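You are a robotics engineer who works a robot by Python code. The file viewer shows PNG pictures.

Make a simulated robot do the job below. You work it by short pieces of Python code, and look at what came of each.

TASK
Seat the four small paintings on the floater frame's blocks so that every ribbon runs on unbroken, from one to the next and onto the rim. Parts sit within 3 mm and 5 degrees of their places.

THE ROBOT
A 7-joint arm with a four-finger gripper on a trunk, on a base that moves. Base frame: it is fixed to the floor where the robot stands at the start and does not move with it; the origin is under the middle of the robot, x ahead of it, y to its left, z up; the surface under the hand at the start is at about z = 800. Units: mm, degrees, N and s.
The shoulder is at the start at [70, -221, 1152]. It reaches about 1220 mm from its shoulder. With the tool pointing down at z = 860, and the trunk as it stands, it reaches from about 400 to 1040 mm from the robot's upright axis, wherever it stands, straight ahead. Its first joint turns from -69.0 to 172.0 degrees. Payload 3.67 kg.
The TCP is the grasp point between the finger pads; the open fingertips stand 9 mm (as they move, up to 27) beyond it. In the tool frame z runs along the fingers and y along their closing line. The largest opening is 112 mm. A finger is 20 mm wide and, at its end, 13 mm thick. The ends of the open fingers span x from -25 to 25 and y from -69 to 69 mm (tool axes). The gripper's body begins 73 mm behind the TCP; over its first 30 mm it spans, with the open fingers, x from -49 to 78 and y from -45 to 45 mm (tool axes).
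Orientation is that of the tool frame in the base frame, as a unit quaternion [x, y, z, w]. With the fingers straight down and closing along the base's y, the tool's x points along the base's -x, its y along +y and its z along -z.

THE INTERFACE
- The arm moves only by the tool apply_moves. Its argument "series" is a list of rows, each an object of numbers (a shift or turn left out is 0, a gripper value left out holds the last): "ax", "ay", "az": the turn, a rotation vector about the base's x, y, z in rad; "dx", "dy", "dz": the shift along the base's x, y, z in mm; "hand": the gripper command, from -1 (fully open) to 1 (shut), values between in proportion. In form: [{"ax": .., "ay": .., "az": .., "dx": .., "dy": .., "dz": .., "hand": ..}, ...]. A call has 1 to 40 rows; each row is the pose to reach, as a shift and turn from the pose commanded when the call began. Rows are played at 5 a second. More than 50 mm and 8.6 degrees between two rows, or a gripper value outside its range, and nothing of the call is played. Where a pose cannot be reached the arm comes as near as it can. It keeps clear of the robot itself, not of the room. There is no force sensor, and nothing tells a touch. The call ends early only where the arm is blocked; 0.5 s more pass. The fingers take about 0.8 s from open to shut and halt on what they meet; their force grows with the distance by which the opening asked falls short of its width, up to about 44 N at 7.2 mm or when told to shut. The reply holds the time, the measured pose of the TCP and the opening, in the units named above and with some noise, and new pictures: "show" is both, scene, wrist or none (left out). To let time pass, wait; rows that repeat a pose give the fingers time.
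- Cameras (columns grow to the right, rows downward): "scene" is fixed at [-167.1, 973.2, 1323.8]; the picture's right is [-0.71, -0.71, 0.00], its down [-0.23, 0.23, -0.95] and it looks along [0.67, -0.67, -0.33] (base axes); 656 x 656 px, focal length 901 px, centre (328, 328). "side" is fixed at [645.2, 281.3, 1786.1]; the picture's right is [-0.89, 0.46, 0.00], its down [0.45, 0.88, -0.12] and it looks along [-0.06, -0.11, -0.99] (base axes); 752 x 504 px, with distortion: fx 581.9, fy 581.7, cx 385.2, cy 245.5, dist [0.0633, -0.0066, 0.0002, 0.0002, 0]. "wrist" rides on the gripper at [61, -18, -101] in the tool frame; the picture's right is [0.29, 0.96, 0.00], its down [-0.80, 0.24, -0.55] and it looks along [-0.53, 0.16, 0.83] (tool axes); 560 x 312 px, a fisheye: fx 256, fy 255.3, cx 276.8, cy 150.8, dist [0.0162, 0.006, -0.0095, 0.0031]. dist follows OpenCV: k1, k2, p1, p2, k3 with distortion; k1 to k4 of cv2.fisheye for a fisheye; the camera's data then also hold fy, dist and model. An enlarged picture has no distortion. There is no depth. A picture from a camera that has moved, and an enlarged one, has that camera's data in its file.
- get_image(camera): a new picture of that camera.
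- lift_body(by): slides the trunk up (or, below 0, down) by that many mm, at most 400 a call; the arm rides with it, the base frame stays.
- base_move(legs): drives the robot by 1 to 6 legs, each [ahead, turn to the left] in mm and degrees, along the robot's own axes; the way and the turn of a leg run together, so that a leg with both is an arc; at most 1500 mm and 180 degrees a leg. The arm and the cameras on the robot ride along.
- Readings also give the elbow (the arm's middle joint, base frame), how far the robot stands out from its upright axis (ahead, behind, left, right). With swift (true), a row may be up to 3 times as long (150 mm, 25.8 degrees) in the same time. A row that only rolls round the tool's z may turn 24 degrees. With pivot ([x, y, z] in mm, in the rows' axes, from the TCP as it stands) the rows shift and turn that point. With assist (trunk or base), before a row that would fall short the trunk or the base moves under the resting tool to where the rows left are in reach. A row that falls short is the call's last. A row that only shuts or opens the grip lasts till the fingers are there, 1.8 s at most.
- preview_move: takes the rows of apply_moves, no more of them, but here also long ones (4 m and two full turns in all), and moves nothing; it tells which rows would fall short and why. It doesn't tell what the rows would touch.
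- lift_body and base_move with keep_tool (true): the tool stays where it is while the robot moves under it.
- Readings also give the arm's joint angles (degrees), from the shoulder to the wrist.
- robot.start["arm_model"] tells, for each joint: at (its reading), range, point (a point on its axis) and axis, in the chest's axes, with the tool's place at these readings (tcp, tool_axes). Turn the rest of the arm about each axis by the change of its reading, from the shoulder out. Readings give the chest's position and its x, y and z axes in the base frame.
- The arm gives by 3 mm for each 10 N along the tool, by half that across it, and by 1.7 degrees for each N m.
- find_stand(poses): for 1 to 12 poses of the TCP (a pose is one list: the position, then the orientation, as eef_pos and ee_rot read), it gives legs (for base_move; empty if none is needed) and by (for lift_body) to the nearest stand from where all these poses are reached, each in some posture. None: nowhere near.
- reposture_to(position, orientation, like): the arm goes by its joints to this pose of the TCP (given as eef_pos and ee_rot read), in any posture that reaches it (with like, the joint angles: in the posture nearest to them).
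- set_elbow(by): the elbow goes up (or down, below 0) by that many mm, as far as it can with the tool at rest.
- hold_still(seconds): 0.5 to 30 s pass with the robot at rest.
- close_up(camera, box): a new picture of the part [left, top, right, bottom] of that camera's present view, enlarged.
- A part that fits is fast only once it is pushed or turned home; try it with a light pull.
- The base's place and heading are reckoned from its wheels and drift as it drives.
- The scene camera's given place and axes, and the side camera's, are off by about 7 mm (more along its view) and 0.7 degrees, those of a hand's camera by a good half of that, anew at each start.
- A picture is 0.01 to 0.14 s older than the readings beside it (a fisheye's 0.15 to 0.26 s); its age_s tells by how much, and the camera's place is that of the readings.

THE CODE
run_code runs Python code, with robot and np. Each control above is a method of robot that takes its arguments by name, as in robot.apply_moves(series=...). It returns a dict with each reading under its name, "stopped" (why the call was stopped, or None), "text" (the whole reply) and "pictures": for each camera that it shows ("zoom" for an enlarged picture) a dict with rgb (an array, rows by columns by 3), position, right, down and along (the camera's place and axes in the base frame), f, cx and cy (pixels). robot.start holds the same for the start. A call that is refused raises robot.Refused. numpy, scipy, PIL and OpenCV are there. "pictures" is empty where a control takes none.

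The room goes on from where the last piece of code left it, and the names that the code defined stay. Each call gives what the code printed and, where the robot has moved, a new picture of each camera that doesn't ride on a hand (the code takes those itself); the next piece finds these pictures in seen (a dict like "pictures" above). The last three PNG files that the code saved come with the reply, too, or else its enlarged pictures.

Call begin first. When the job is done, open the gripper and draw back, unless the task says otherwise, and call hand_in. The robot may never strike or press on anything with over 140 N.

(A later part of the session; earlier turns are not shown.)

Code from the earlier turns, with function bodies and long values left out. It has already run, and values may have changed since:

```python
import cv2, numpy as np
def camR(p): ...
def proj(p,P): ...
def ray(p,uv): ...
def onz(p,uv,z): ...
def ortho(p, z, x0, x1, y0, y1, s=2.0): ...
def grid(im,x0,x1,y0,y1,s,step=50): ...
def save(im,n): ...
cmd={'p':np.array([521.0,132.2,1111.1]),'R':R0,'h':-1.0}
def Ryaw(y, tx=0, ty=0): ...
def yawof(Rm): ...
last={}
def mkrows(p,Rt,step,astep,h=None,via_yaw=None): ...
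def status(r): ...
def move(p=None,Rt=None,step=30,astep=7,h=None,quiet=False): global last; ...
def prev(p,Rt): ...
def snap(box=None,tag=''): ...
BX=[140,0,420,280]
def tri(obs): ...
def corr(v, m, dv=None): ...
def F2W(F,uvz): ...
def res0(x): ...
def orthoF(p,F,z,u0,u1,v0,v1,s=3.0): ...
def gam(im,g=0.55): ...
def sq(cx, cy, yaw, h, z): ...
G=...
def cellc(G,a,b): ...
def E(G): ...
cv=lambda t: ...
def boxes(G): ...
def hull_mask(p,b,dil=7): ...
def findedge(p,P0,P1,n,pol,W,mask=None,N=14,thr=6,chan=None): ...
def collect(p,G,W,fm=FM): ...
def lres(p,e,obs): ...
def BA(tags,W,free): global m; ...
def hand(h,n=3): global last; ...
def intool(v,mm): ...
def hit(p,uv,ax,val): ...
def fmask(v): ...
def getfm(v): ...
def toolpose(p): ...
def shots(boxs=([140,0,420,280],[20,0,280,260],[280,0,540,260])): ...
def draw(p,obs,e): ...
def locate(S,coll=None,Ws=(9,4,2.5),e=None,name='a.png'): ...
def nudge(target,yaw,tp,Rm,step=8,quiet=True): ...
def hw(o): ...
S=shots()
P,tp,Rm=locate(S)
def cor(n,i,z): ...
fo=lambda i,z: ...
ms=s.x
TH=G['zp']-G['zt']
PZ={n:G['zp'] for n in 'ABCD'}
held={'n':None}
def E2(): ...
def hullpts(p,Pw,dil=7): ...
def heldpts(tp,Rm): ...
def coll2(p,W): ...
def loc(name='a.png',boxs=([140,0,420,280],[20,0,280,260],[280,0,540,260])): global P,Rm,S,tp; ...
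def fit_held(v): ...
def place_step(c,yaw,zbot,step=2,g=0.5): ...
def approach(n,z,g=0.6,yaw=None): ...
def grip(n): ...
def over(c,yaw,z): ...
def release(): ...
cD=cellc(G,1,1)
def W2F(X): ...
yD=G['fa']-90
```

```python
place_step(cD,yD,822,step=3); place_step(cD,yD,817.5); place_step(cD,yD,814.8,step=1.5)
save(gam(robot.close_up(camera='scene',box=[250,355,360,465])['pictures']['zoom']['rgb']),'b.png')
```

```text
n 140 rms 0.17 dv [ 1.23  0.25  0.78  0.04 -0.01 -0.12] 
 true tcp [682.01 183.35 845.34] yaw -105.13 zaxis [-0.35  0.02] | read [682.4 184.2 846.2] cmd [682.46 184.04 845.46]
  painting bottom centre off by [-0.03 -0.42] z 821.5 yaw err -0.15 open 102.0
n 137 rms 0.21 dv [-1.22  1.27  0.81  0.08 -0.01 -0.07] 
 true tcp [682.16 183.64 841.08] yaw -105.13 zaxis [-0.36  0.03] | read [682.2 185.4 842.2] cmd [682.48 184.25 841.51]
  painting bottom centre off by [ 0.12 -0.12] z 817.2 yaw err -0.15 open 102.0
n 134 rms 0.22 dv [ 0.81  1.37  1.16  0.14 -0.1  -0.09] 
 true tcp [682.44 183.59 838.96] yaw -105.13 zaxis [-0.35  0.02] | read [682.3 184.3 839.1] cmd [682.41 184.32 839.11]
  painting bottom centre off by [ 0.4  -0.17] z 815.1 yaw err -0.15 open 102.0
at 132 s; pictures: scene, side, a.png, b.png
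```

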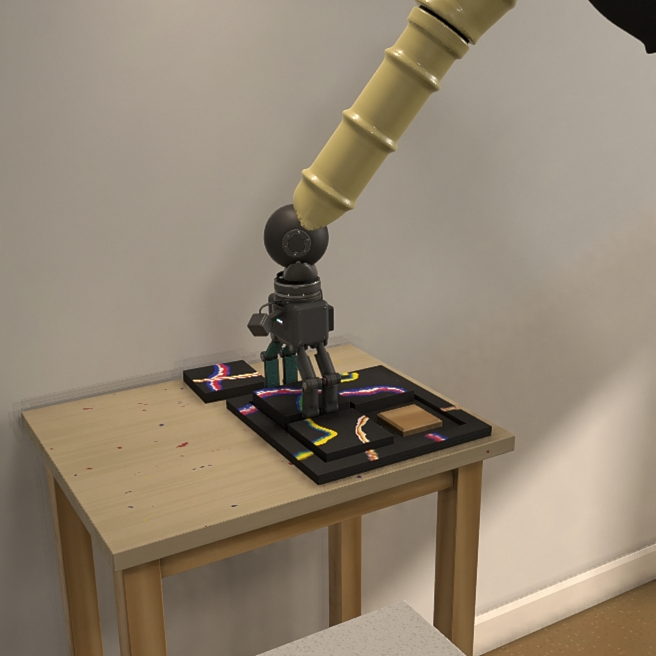

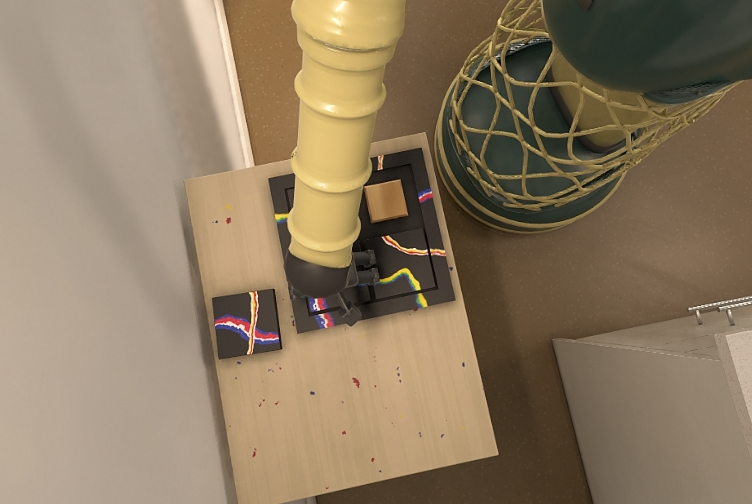

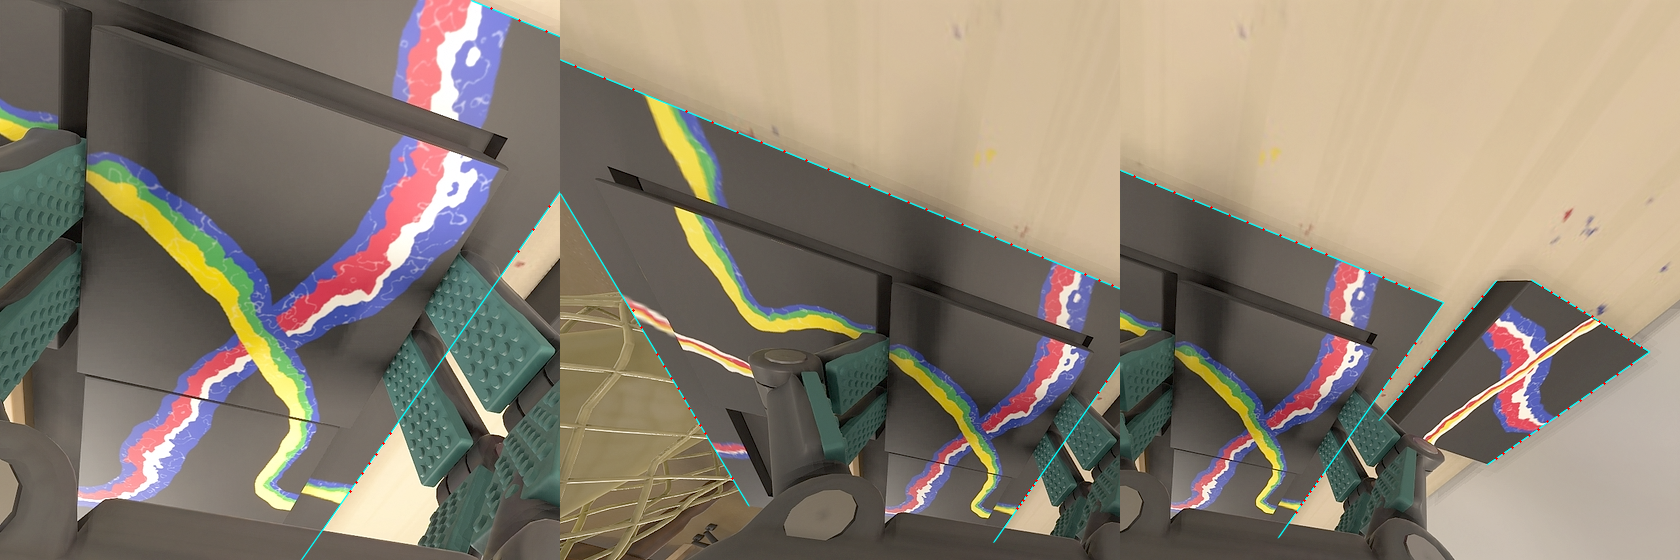

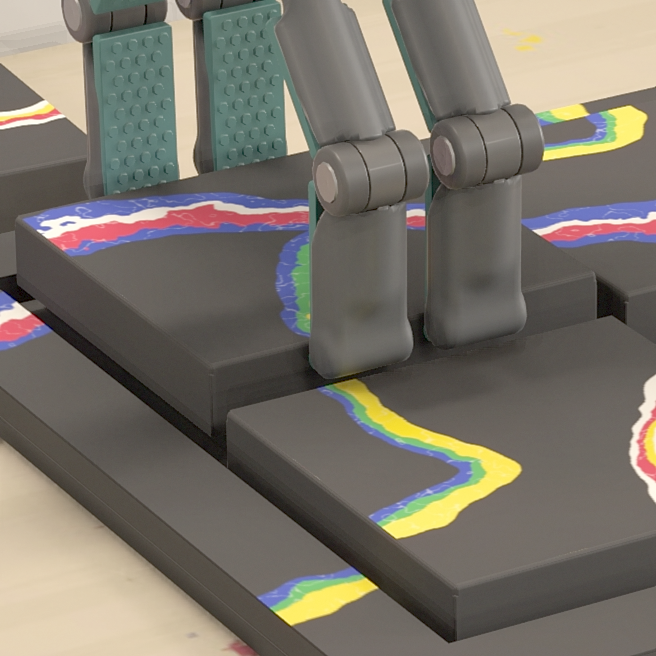

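```python
place_step(cD,yD,814.0,step=1)
def release():
    n=held['n']
    r=robot.apply_moves(series=[{'hand':hw(o)} for o in (99.5,103,106,109,112,112)]); print(r['opening'])
    b=tp+Rm.apply(held['p']); G[n+'x'],G[n+'y'],G[n+'a']=b[0],b[1],yawof(Rm); PZ[n]=G['zf']+TH; held['n']=None
release()
move(cmd['p']+[0,0,20],step=5,quiet=True); move(cmd['p']+[0,0,45],step=20)
save(gam(robot.close_up(camera='scene',box=[250,355,360,465])['pictures']['zoom']['rgb']),'b.png')
loc()
```

```text
n 132 rms 0.22 dv [-0.87  1.23  1.35  0.06 -0.09  0.03] 
 true tcp [682.17 184.12 837.49] yaw -105.13 zaxis [-0.34  0.05] | read [683.2 185.  838.3] cmd [682.21 184.4  838.04]
  painting bottom centre off by [0.14 0.36] z 813.6 yaw err -0.15 open 102.0
111.4
t 136.7 pos [681.6, 184.2, 904.3] err [-0.61 -0.2   1.26] yaw -105.1 rerr [ 0.11  0.23 -0.19] open 111.4 j [133.0, -15.3, 32.5, 94.2, -21.4, -40.7, 154.7] stop None
n 302 rms 0.21 dv [-0.07  1.99  0.16  0.05 -0.09 -0.01] 
 true tcp [681.27 183.14 903.71] yaw -105.09 zaxis [-0.31  0.03] | read [681.8 184.2 903.9] cmd [682.21 184.4  903.04]
at 137 s; pictures: scene, side, b.png, a.png
```

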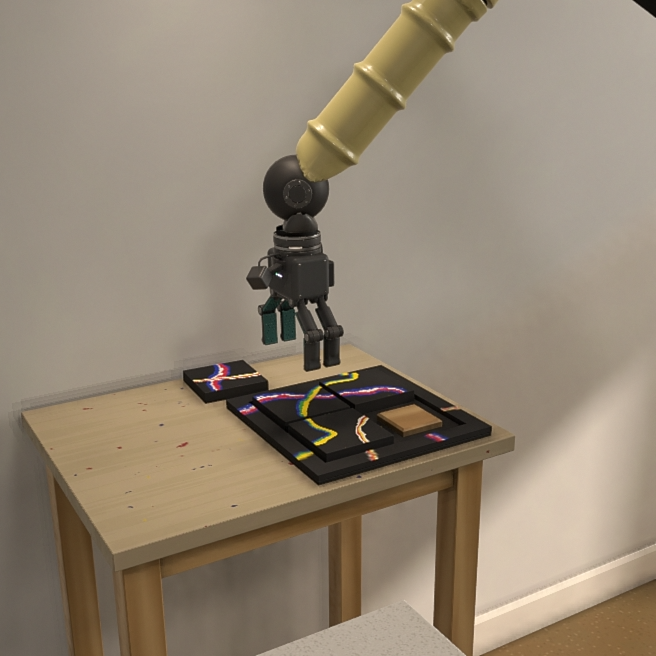

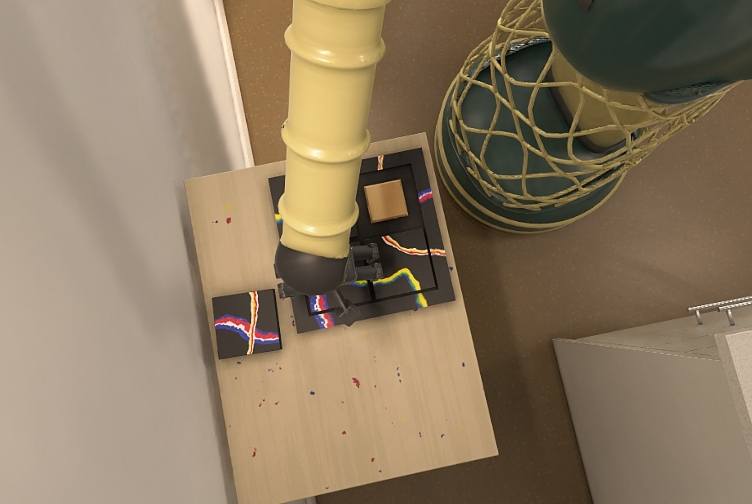

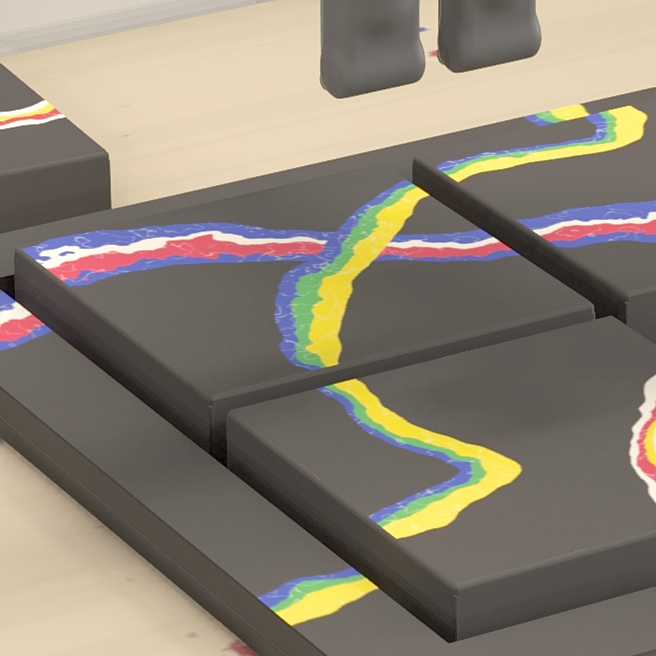

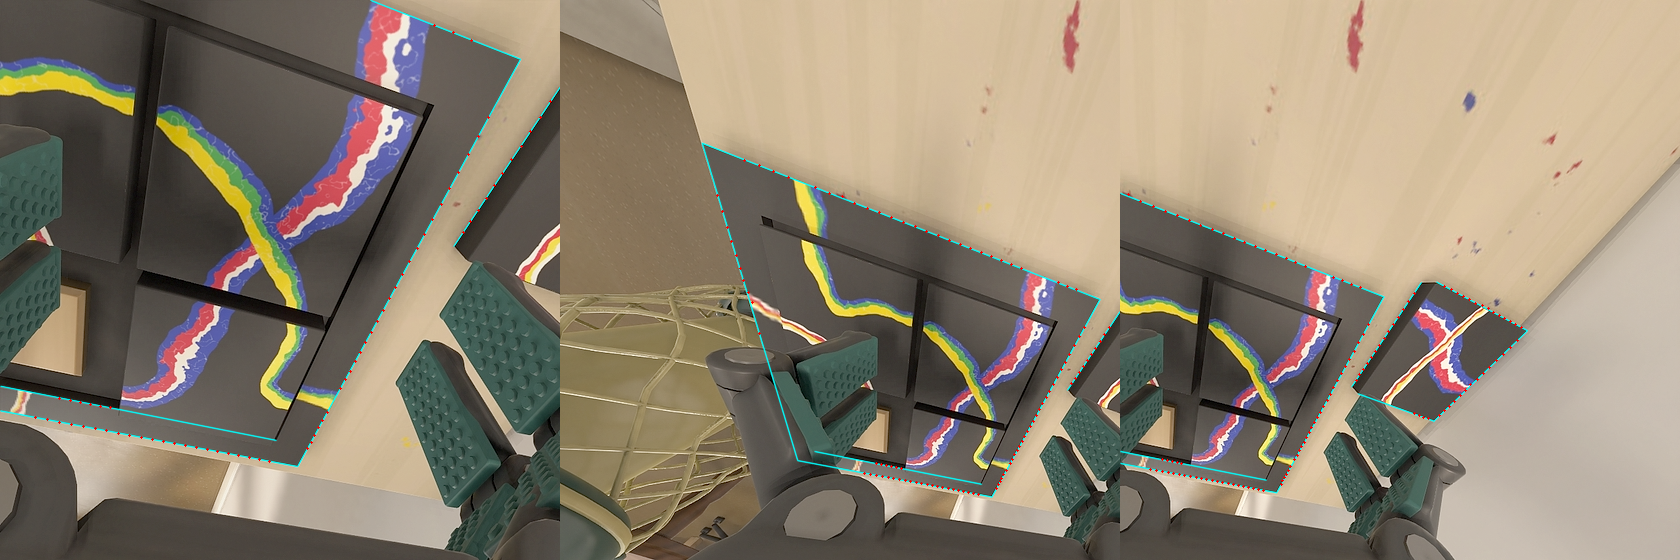

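```python
move([700,183,900],Ryaw(G['Ca']),astep=8,quiet=True)
move([G['Cx'],G['Cy']-1,900],step=20); print(last['elbow'],W2F(last['elbow']))
move([G['Cx'],G['Cy']-1,845],step=12)
loc(); approach('C',830); approach('C',825.9)
```

```text
t 141.9 pos [846.2, 187.3, 899.9] err [-1.39  1.64 -0.1 ] yaw -18.3 rerr [-0.06  0.36 -0.13] open 111.4 j [111.8, -6.0, 46.4, 65.8, -46.3, -63.0, 70.2] stop None
[558.5, -138.2, 1318.0] [  19.02 -287.5 ]
t 143.4 pos [849.0, 187.0, 844.8] err [ 1.41  1.34 -0.2 ] yaw -18.3 rerr [ 0.04  0.23 -0.13] open 111.4 j [107.8, -6.7, 45.1, 64.7, -48.5, -60.2, 70.7] stop None
n 131 rms 0.26 dv [-0.85  1.17  1.07  0.12  0.08  0.07] 
 true tcp [848.69 186.94 844.41] yaw -18.30 zaxis [-0.3  -0.01] | read [849.  187.  845.1] cmd [847.59 185.66 845.  ]
n 149 rms 0.22 dv [-1.06  0.22 -0.42  0.03  0.12  0.06] 
 true tcp [846.98 185.67 830.48] yaw -18.31 zaxis [-0.23  0.05] | read [847.5 186.9 831.5] cmd [846.92 185.49 830.59]
  off [-0.61 -0.99] z 830.4847020353523
n 149 rms 0.22 dv [-0.54  0.4   0.69  0.09  0.15  0.  ] 
 true tcp [848.07 186.22 825.97] yaw -18.31 zaxis [-0.23  0.08] | read [846.7 187.9 826.3] cmd [847.29 186.09 826.01]
  off [ 0.48 -0.44] z 825.9692177117724
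at 146 s; pictures: scene, side, a.png
```

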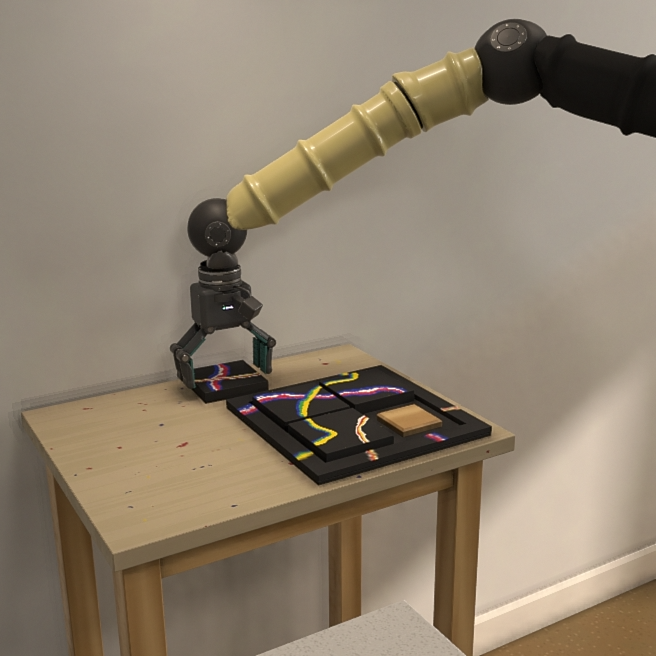

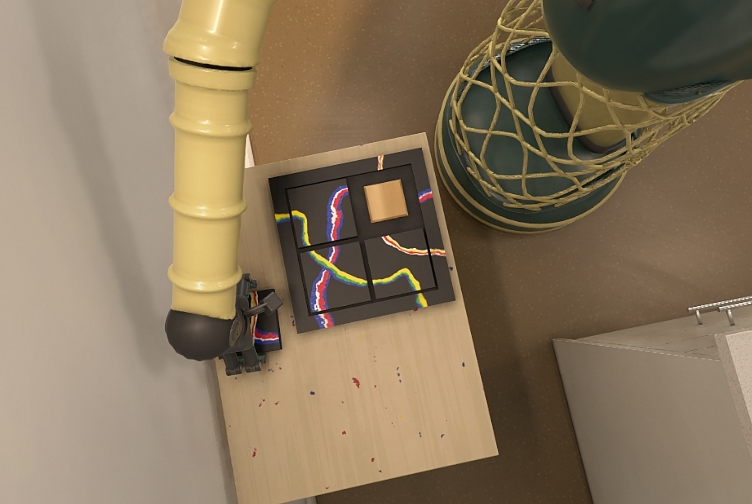

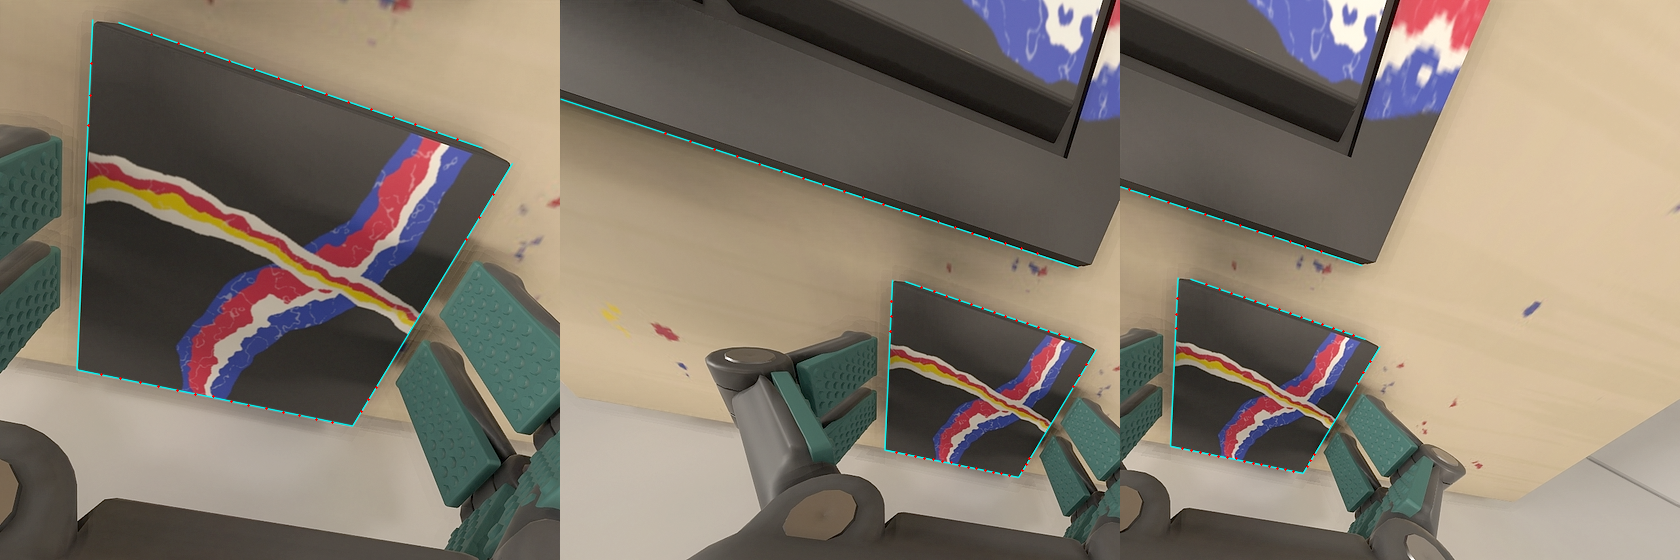

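```python
grip('C')
cC=cellc(G,-1,-1); yC=G['fa']+180
move([cmd['p'][0],cmd['p'][1],890],step=12,quiet=True)
move([660,140,890],step=20)
def rows_to(p,dyaw,n):
    d=np.array(p)-cmd['p']; return [dict(dx=float(d[0]*t),dy=float(d[1]*t),dz=float(d[2]*t),az=float(np.radians(dyaw)*t)) for t in np.arange(1,n+1)/n]
print(robot.preview_move(series=rows_to(over(cC,yC,890),yC-yawof(cmd['R']),30))['text'])
```

```text
opening 101.6
t 150.5 pos [847.1, 186.8, 863.8] err [-0.19  0.71  0.79] yaw -17.8 rerr [-0.06  0.36  0.18] open 101.6 j [109.2, -6.4, 45.5, 65.4, -47.7, -60.9, 70.1] stop None
held [ 0.    0.15  7.91 -0.04 -0.45  0.15] rms 0.3113368429501152 [30, 17, 30, 16]
t 154.5 pos [661.1, 141.0, 890.2] err [1.1 1.  0.2] yaw -17.8 rerr [0.02 0.11 0.18] open 101.6 j [125.0, -0.9, 43.7, 100.9, -51.2, -45.9, 88.0] stop None
every row is in reach
at 155 s; pictures: scene, side, b.png
```

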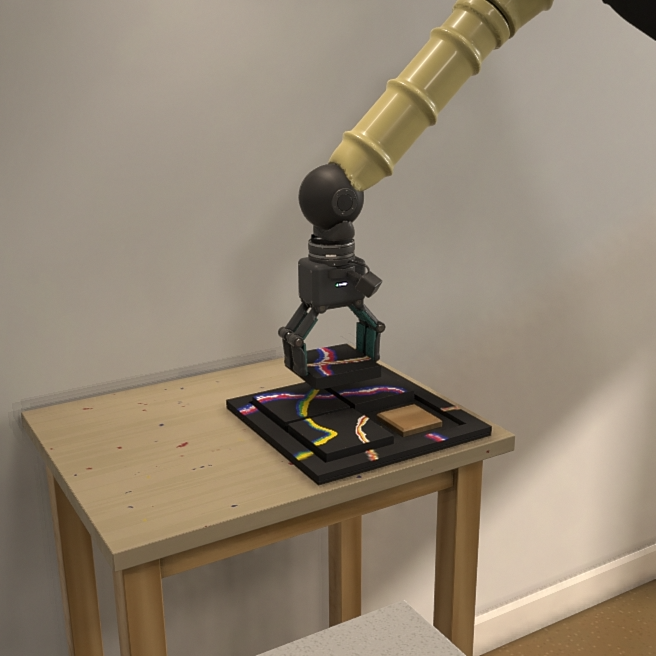

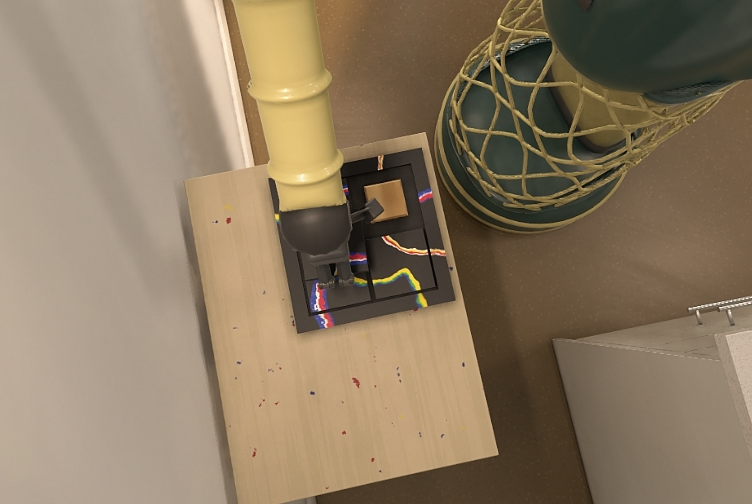

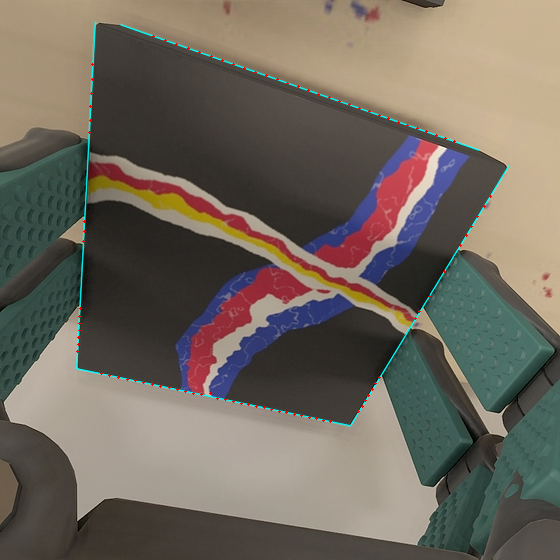

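```python
va=shots([BX])[0]
move([600,120,890],Ryaw(75),step=10,astep=5)
move(over(cC,yC,890),Ryaw(yC),step=10,astep=5); print(last['elbow'])
move(over(cC,yC,862),step=10); loc()
def ribbon_mask(v):
    h=cv2.cvtColor(v['rgb'],cv2.COLOR_RGB2HSV); mk=((h[...,0]>165)&(h[...,1]>110)); mk[:130]=0; mk[380:]=0; mk[:,:95]=0; mk[:,440:]=0; return np.argwhere(mk).mean(0),mk.sum()
print(ribbon_mask(va),ribbon_mask(S[0]))
place_step(cC,yC,828,step=3,g=0.7)
save(gam(robot.close_up(camera='scene',box=[340,350,480,480])['pictures']['zoom']['rgb']),'b.png')
```

```text
t 159.3 pos [600.7, 121.0, 891.0] err [0.7 1.  1. ] yaw 74.9 rerr [-0.07  0.09 -0.11] open 101.6 j [118.4, 9.1, 55.0, 110.2, -69.4, -54.6, 10.8] stop None
t 163.5 pos [545.7, 104.9, 890.8] err [-1.36  0.57  0.8 ] yaw 165.1 rerr [0.03 0.23 0.03] open 101.6 j [113.2, 14.6, 62.2, 117.9, -78.1, -61.2, -70.3] stop None
[547.0, -318.0, 1335.5]
t 164.5 pos [548.8, 106.5, 863.0] err [1.74 2.17 1.  ] yaw 164.9 rerr [ 0.03  0.23 -0.08] open 101.6 j [111.2, 13.7, 60.5, 117.3, -80.7, -59.8, -69.2] stop None
n 40 rms 0.09 dv [ 0.19 -0.58  0.96  0.08  0.02  0.04] 
 true tcp [548.21 105.32 862.99] yaw 164.80 zaxis [-0.2   0.01] | read [548.8 106.4 863.2] cmd [547.06 104.33 862.  ]
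(array([253.38, 293.97]), np.int64(9687)) (array([253.29, 293.2 ]), np.int64(9283))
n 48 rms 0.12 dv [ 1.58  0.85 -0.4   0.    0.04  0.01] 
 true tcp [547.58 105.22 851.95] yaw 165.31 zaxis [-0.24  0.04] | read [546.4 106.5 853. ] cmd [546.31 104.55 852.14]
  painting bottom centre off by [ 0.42 -0.39] z 826.8 yaw err 0.29 open 101.6
at 167 s; pictures: scene, side, a.png, b.png
```

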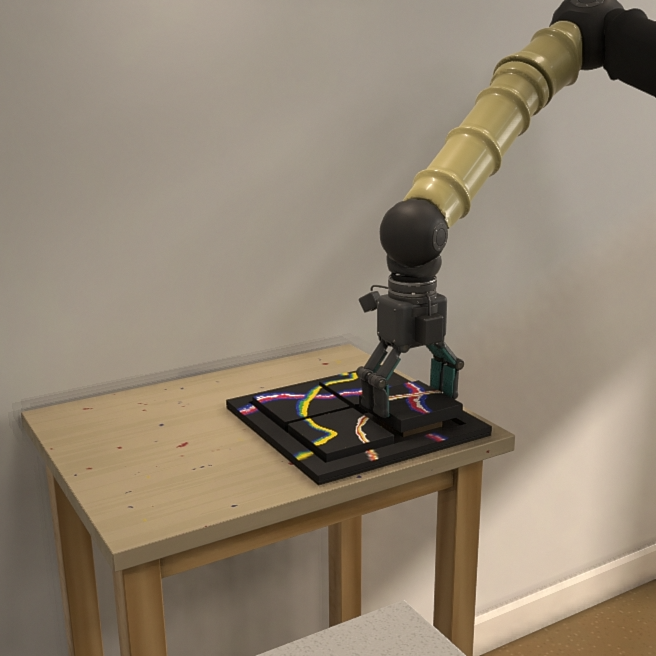

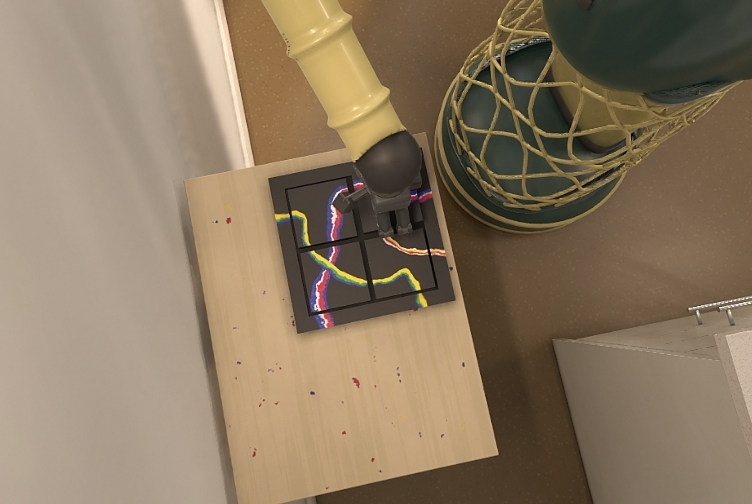

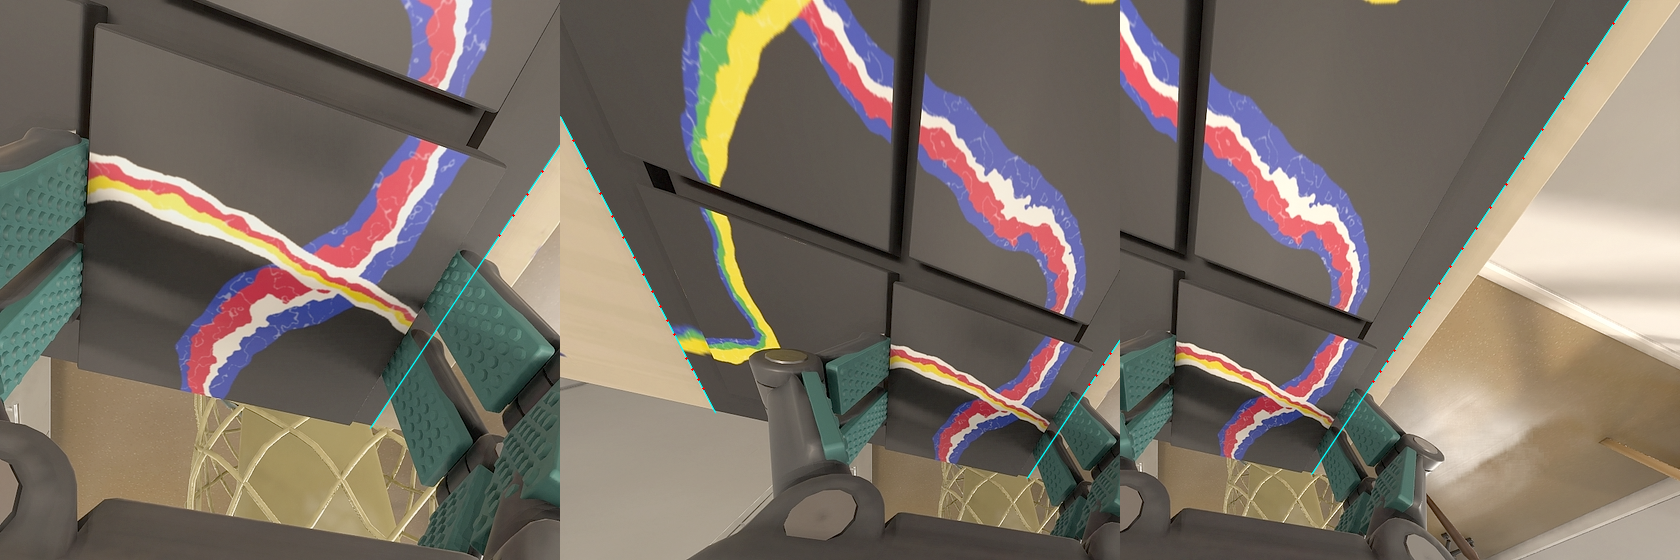

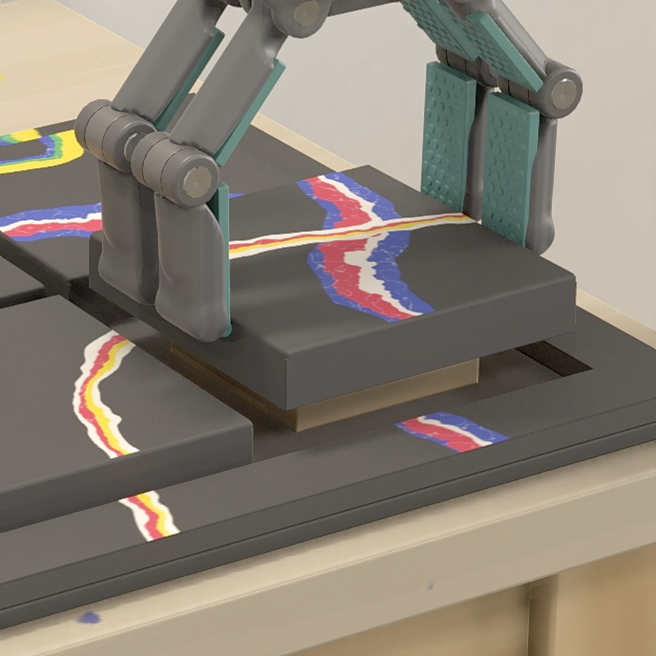

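```python
_c2=coll2
def coll2(p,W):
    obs=_c2(p,W); e=E2(); o=p['position']; fm=getfm(p)
    if held['n']: fm=np.maximum(fm,hullpts(p,heldpts(*toolpose(p)),15))
    for key,(P0,P1,n) in e.items():
        if key[0]=='pt' and PZ[key[1]]>821:
            mid=(P0+P1)/2; dv=o-mid; face=(dv@n)/dv[2]; f=W2F(mid+n*4)
            if face<0.03 and face>-0.6 and np.abs(f).min()<3:
                uv=findedge(p,P0,P1,n,-1,min(W,6),fm,N=20,thr=4)
                if len(uv)>=3: obs.append((key,uv))
    return obs
place_step(cC,yC,822,step=2)
```

```text
n 133 rms 0.65 dv [ 1.2   0.88 -0.6  -0.41 -0.4   0.39] 
 true tcp [545.11 105.82 848.8 ] yaw 164.83 zaxis [-0.58  0.18] | read [546.5 105.2 848.8] cmd [546.1  104.74 847.32]
  painting bottom centre off by [-2.2   0.27] z 823.7 yaw err -0.19 open 101.6
at 168 s; pictures: scene, side, a.png
```

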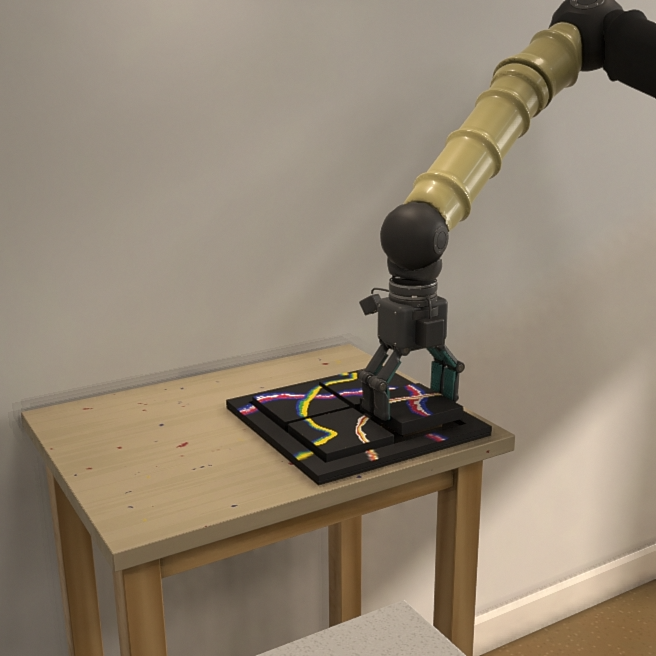

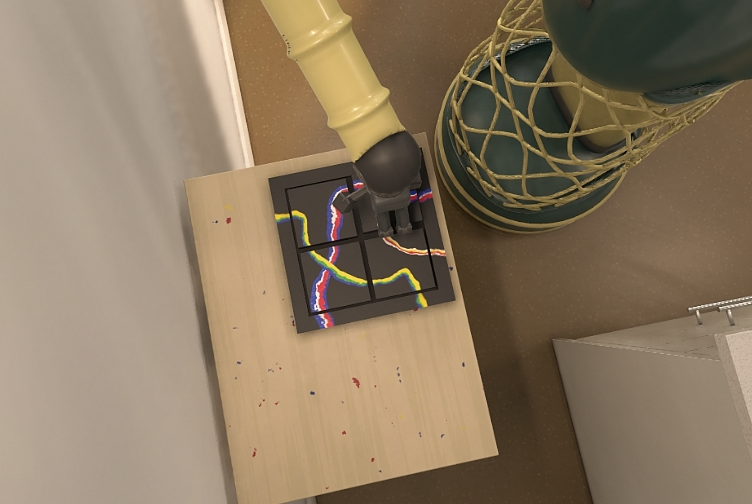

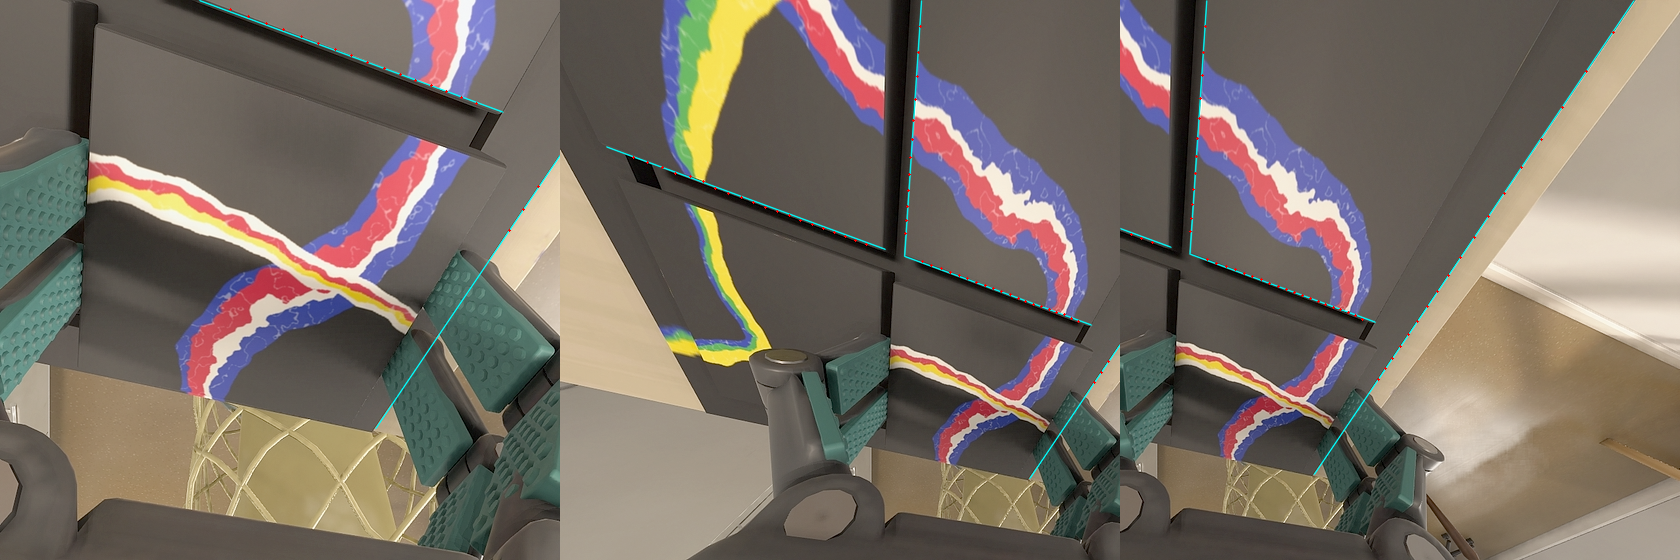

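```python
def coll2(p,W):
    obs=[o for o in _c2(p,W) if o[0]!=('ro',2)]; e=E2()
    hm=hullpts(p,heldpts(*toolpose(p)),7) if held['n'] else 0
    fm=cv2.erode(getfm(p),np.ones((9,9)))
    for k in (2,1):
        uv=findedge(p,*e['ro',k],1,min(W,5),np.maximum(fm,hm),N=120 if k==2 else 30,thr=10)
        if len(uv)>=3: obs=[o for o in obs if o[0]!=('ro',k)]+[(('ro',k),uv)]
    return obs
loc()
b=tp+Rm.apply(held['p']+[0,0,TH]); print(b[:2]-cC,b[2])
zc_=robot.close_up(camera='scene',box=[380,370,500,470])['pictures']['zoom']; pz=corr(zc_,ms)
im=gam(zc_['rgb']).copy()
for X in list(heldpts(tp,Rm))+[fo(3,G['zr']),fo(3,G['zt']),sq(G['fx'],G['fy'],G['fa'],G['ri'],G['zr'])[3][0]]:
    cv2.circle(im,tuple(np.round(proj(pz,X)).astype(int)),2,(0,255,255),-1)
save(im,'b.png')
```

```text
n 31 rms 0.14 dv [ 1.26  0.86 -0.59  0.01  0.01  0.04] 
 true tcp [545.81 104.98 848.33] yaw 165.36 zaxis [-0.16  0.05] | read [546.5 105.2 848.8] cmd [546.1  104.74 847.32]
[-1.32 -0.63] 823.1962039398754
at 168 s; pictures: scene, side, a.png, b.png
```

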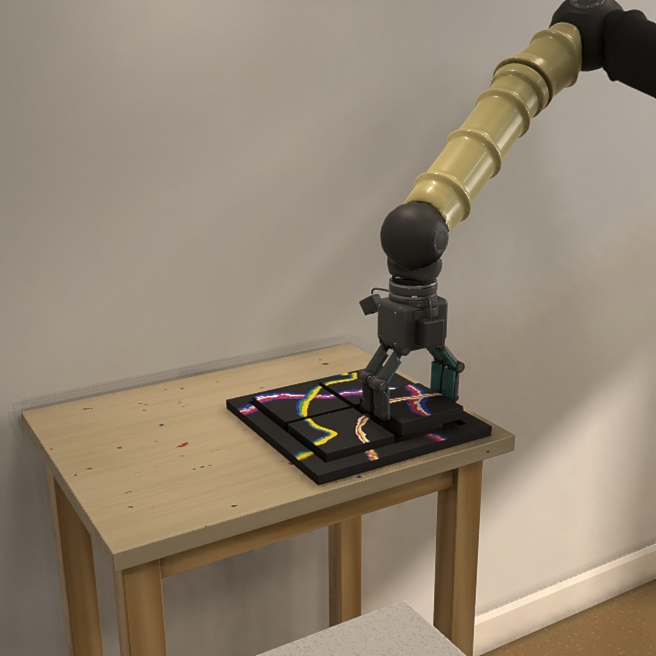

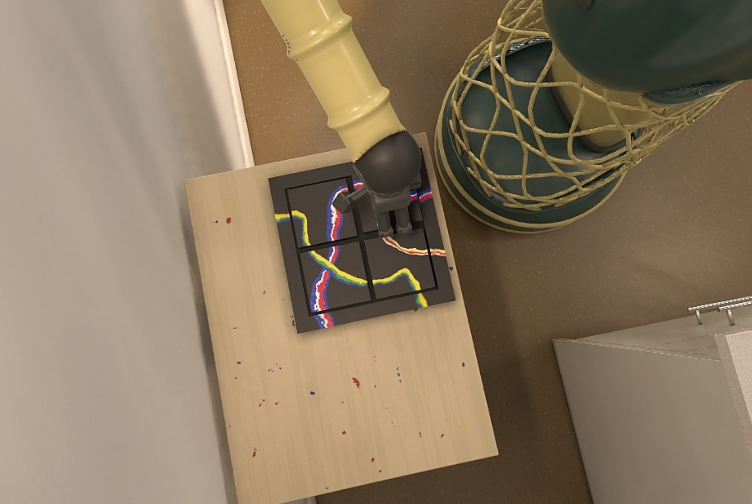

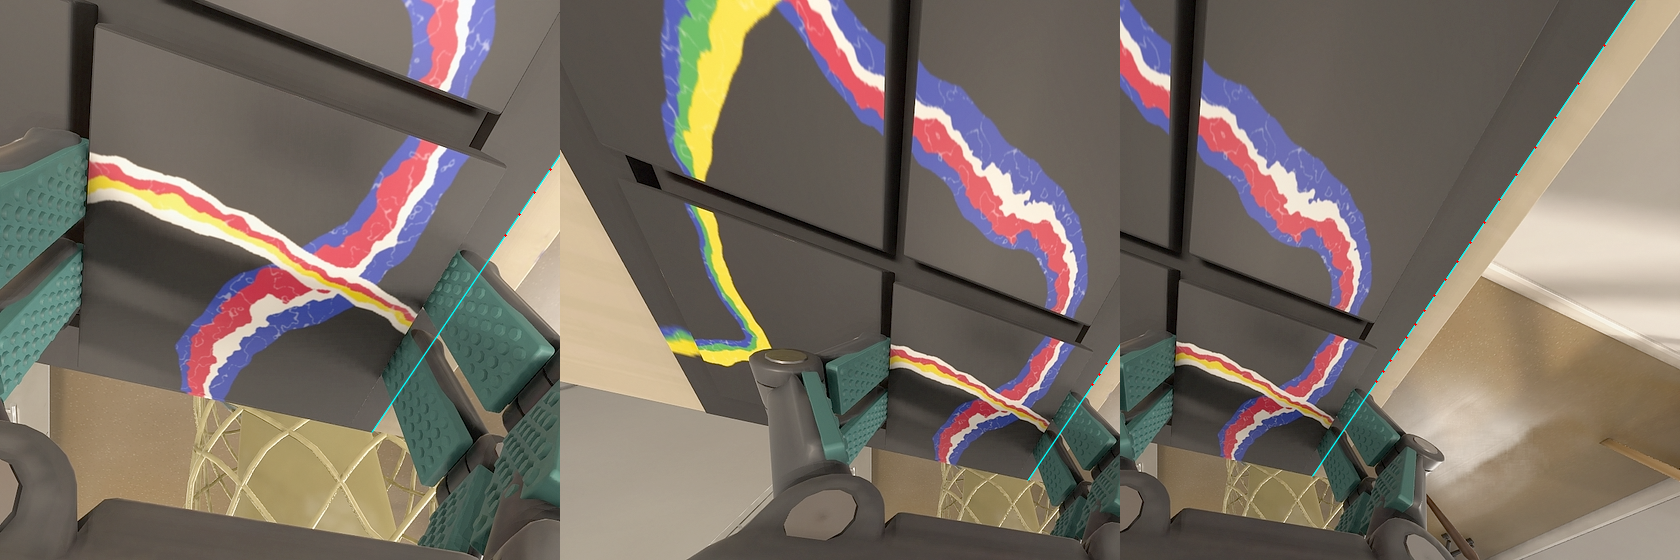

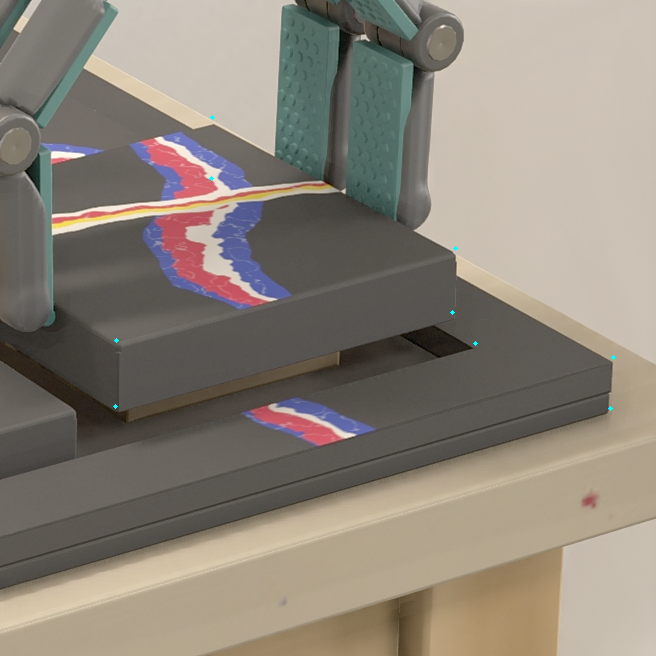

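```python
def clip(p,P0,P1,dmin=35):
    d0,d1=(P0-p['position'])@p['along'],(P1-p['position'])@p['along']
    if d0<dmin and d1<dmin: return None
    if d0<dmin: return P0+(P1-P0)*(dmin-d0)/(d1-d0),P1
    if d1<dmin: return P0,P1+(P0-P1)*(dmin-d1)/(d0-d1)
    return P0,P1
def lres(p,e,obs):
    out=[]
    for key,uv in obs:
        a,b=proj(p,np.array(clip(p,*e[key][:2]))); d=(b-a)/np.linalg.norm(b-a); out.append((uv-a)@np.array([-d[1],d[0]]))
    return np.concatenate(out) if out else np.zeros(0)
def draw(p,obs,e):
    im=gam(p['rgb'],0.7).copy()
    for key,uv in obs:
        a,b=proj(p,np.array(clip(p,*e[key][:2]))); cv2.line(im,tuple(np.round(a*8).astype(int)),tuple(np.round(b*8).astype(int)),(0,255,255),1,cv2.LINE_AA,3)
        for q in uv: cv2.circle(im,tuple(np.round(q).astype(int)),1,(255,0,0),-1)
    return im
def coll2(p,W):
    e=E2(); obs=[]
    hm=hullpts(p,heldpts(*toolpose(p)),5) if held['n'] else np.zeros((560,560),np.uint8)
    fm=cv2.erode(getfm(p),np.ones((13,13)))
    for k in range(4):
        P0,P1,n=e['ro',k]; c=clip(p,P0,P1)
        if c is None or (p['position']-P0)@n>0: continue
        uv=findedge(p,*c,n,1,min(W,5),np.maximum(fm,hm),N=100 if k==2 else 40,thr=8)
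        if len(uv)>=3: obs.append((('ro',k),uv))
    return obs
loc()
b=tp+Rm.apply(held['p']+[0,0,TH]); print(b[:2]-cC,b[2],[[(k,len(u)) for k,u in coll2(p,3)] for p in P])
```

```text
n 82 rms 0.16 dv [ 1.7   0.53  0.08 -0.06 -0.01  0.06] 
 true tcp [545.51 104.57 847.67] yaw 165.32 zaxis [-0.24  0.04] | read [546.5 105.2 848.8] cmd [546.1  104.74 847.32]
[-1.64 -1.04] 822.5371213169099 [[(('ro', 2), 13), (('ro', 3), 7)], [(('ro', 1), 24), (('ro', 3), 7)], [(('ro', 3), 25)]]
at 169 s; pictures: scene, side, a.png
```

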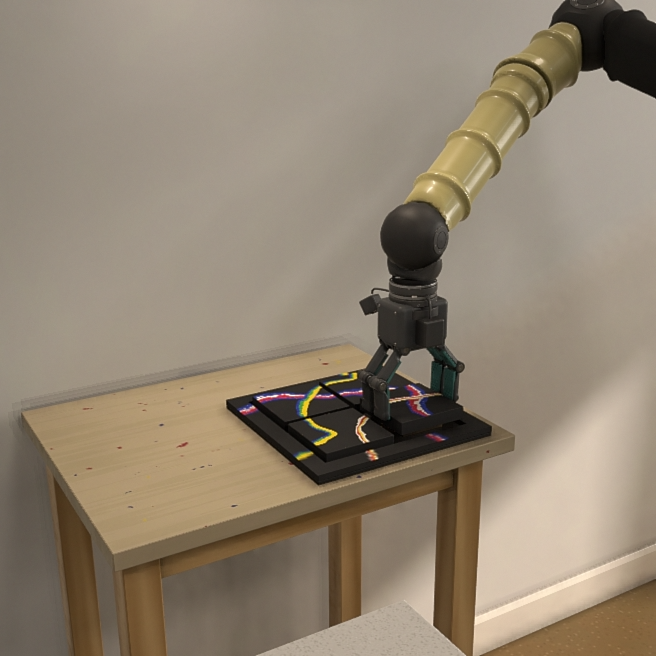

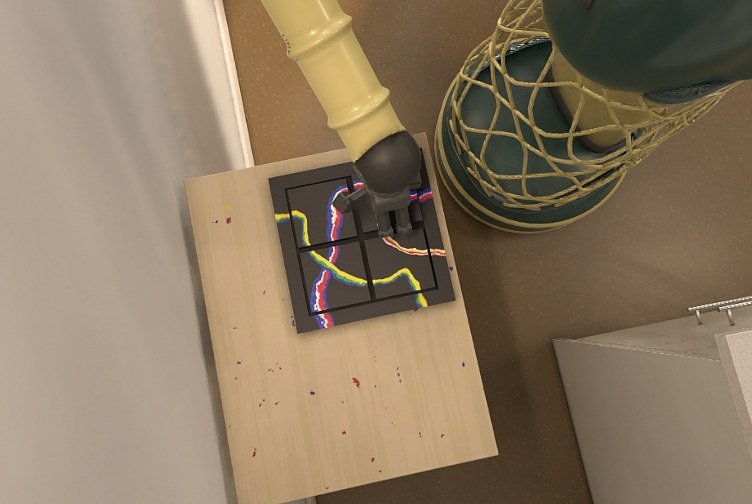

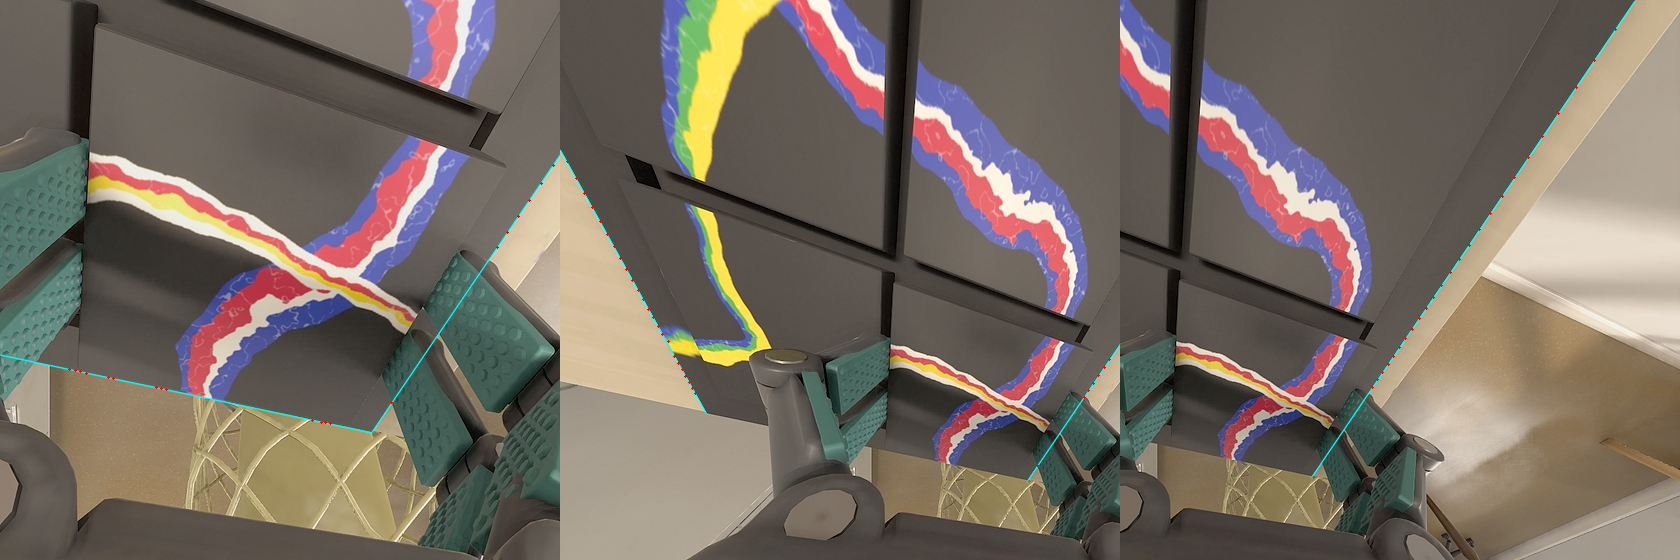

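```python
place_step(cC,yC,820.5,step=1.5,g=0.6)
```

```text
n 159 rms 0.18 dv [ 0.9   2.12  1.87  0.06 -0.02  0.01] 
 true tcp [546.38 105.04 846.31] yaw 164.82 zaxis [-0.26  0.09] | read [546.6 104.8 846.8] cmd [547.09 105.37 845.28]
  painting bottom centre off by [-0.79 -0.55] z 821.2 yaw err -0.20 open 101.6
at 170 s; pictures: scene, side, a.png
```

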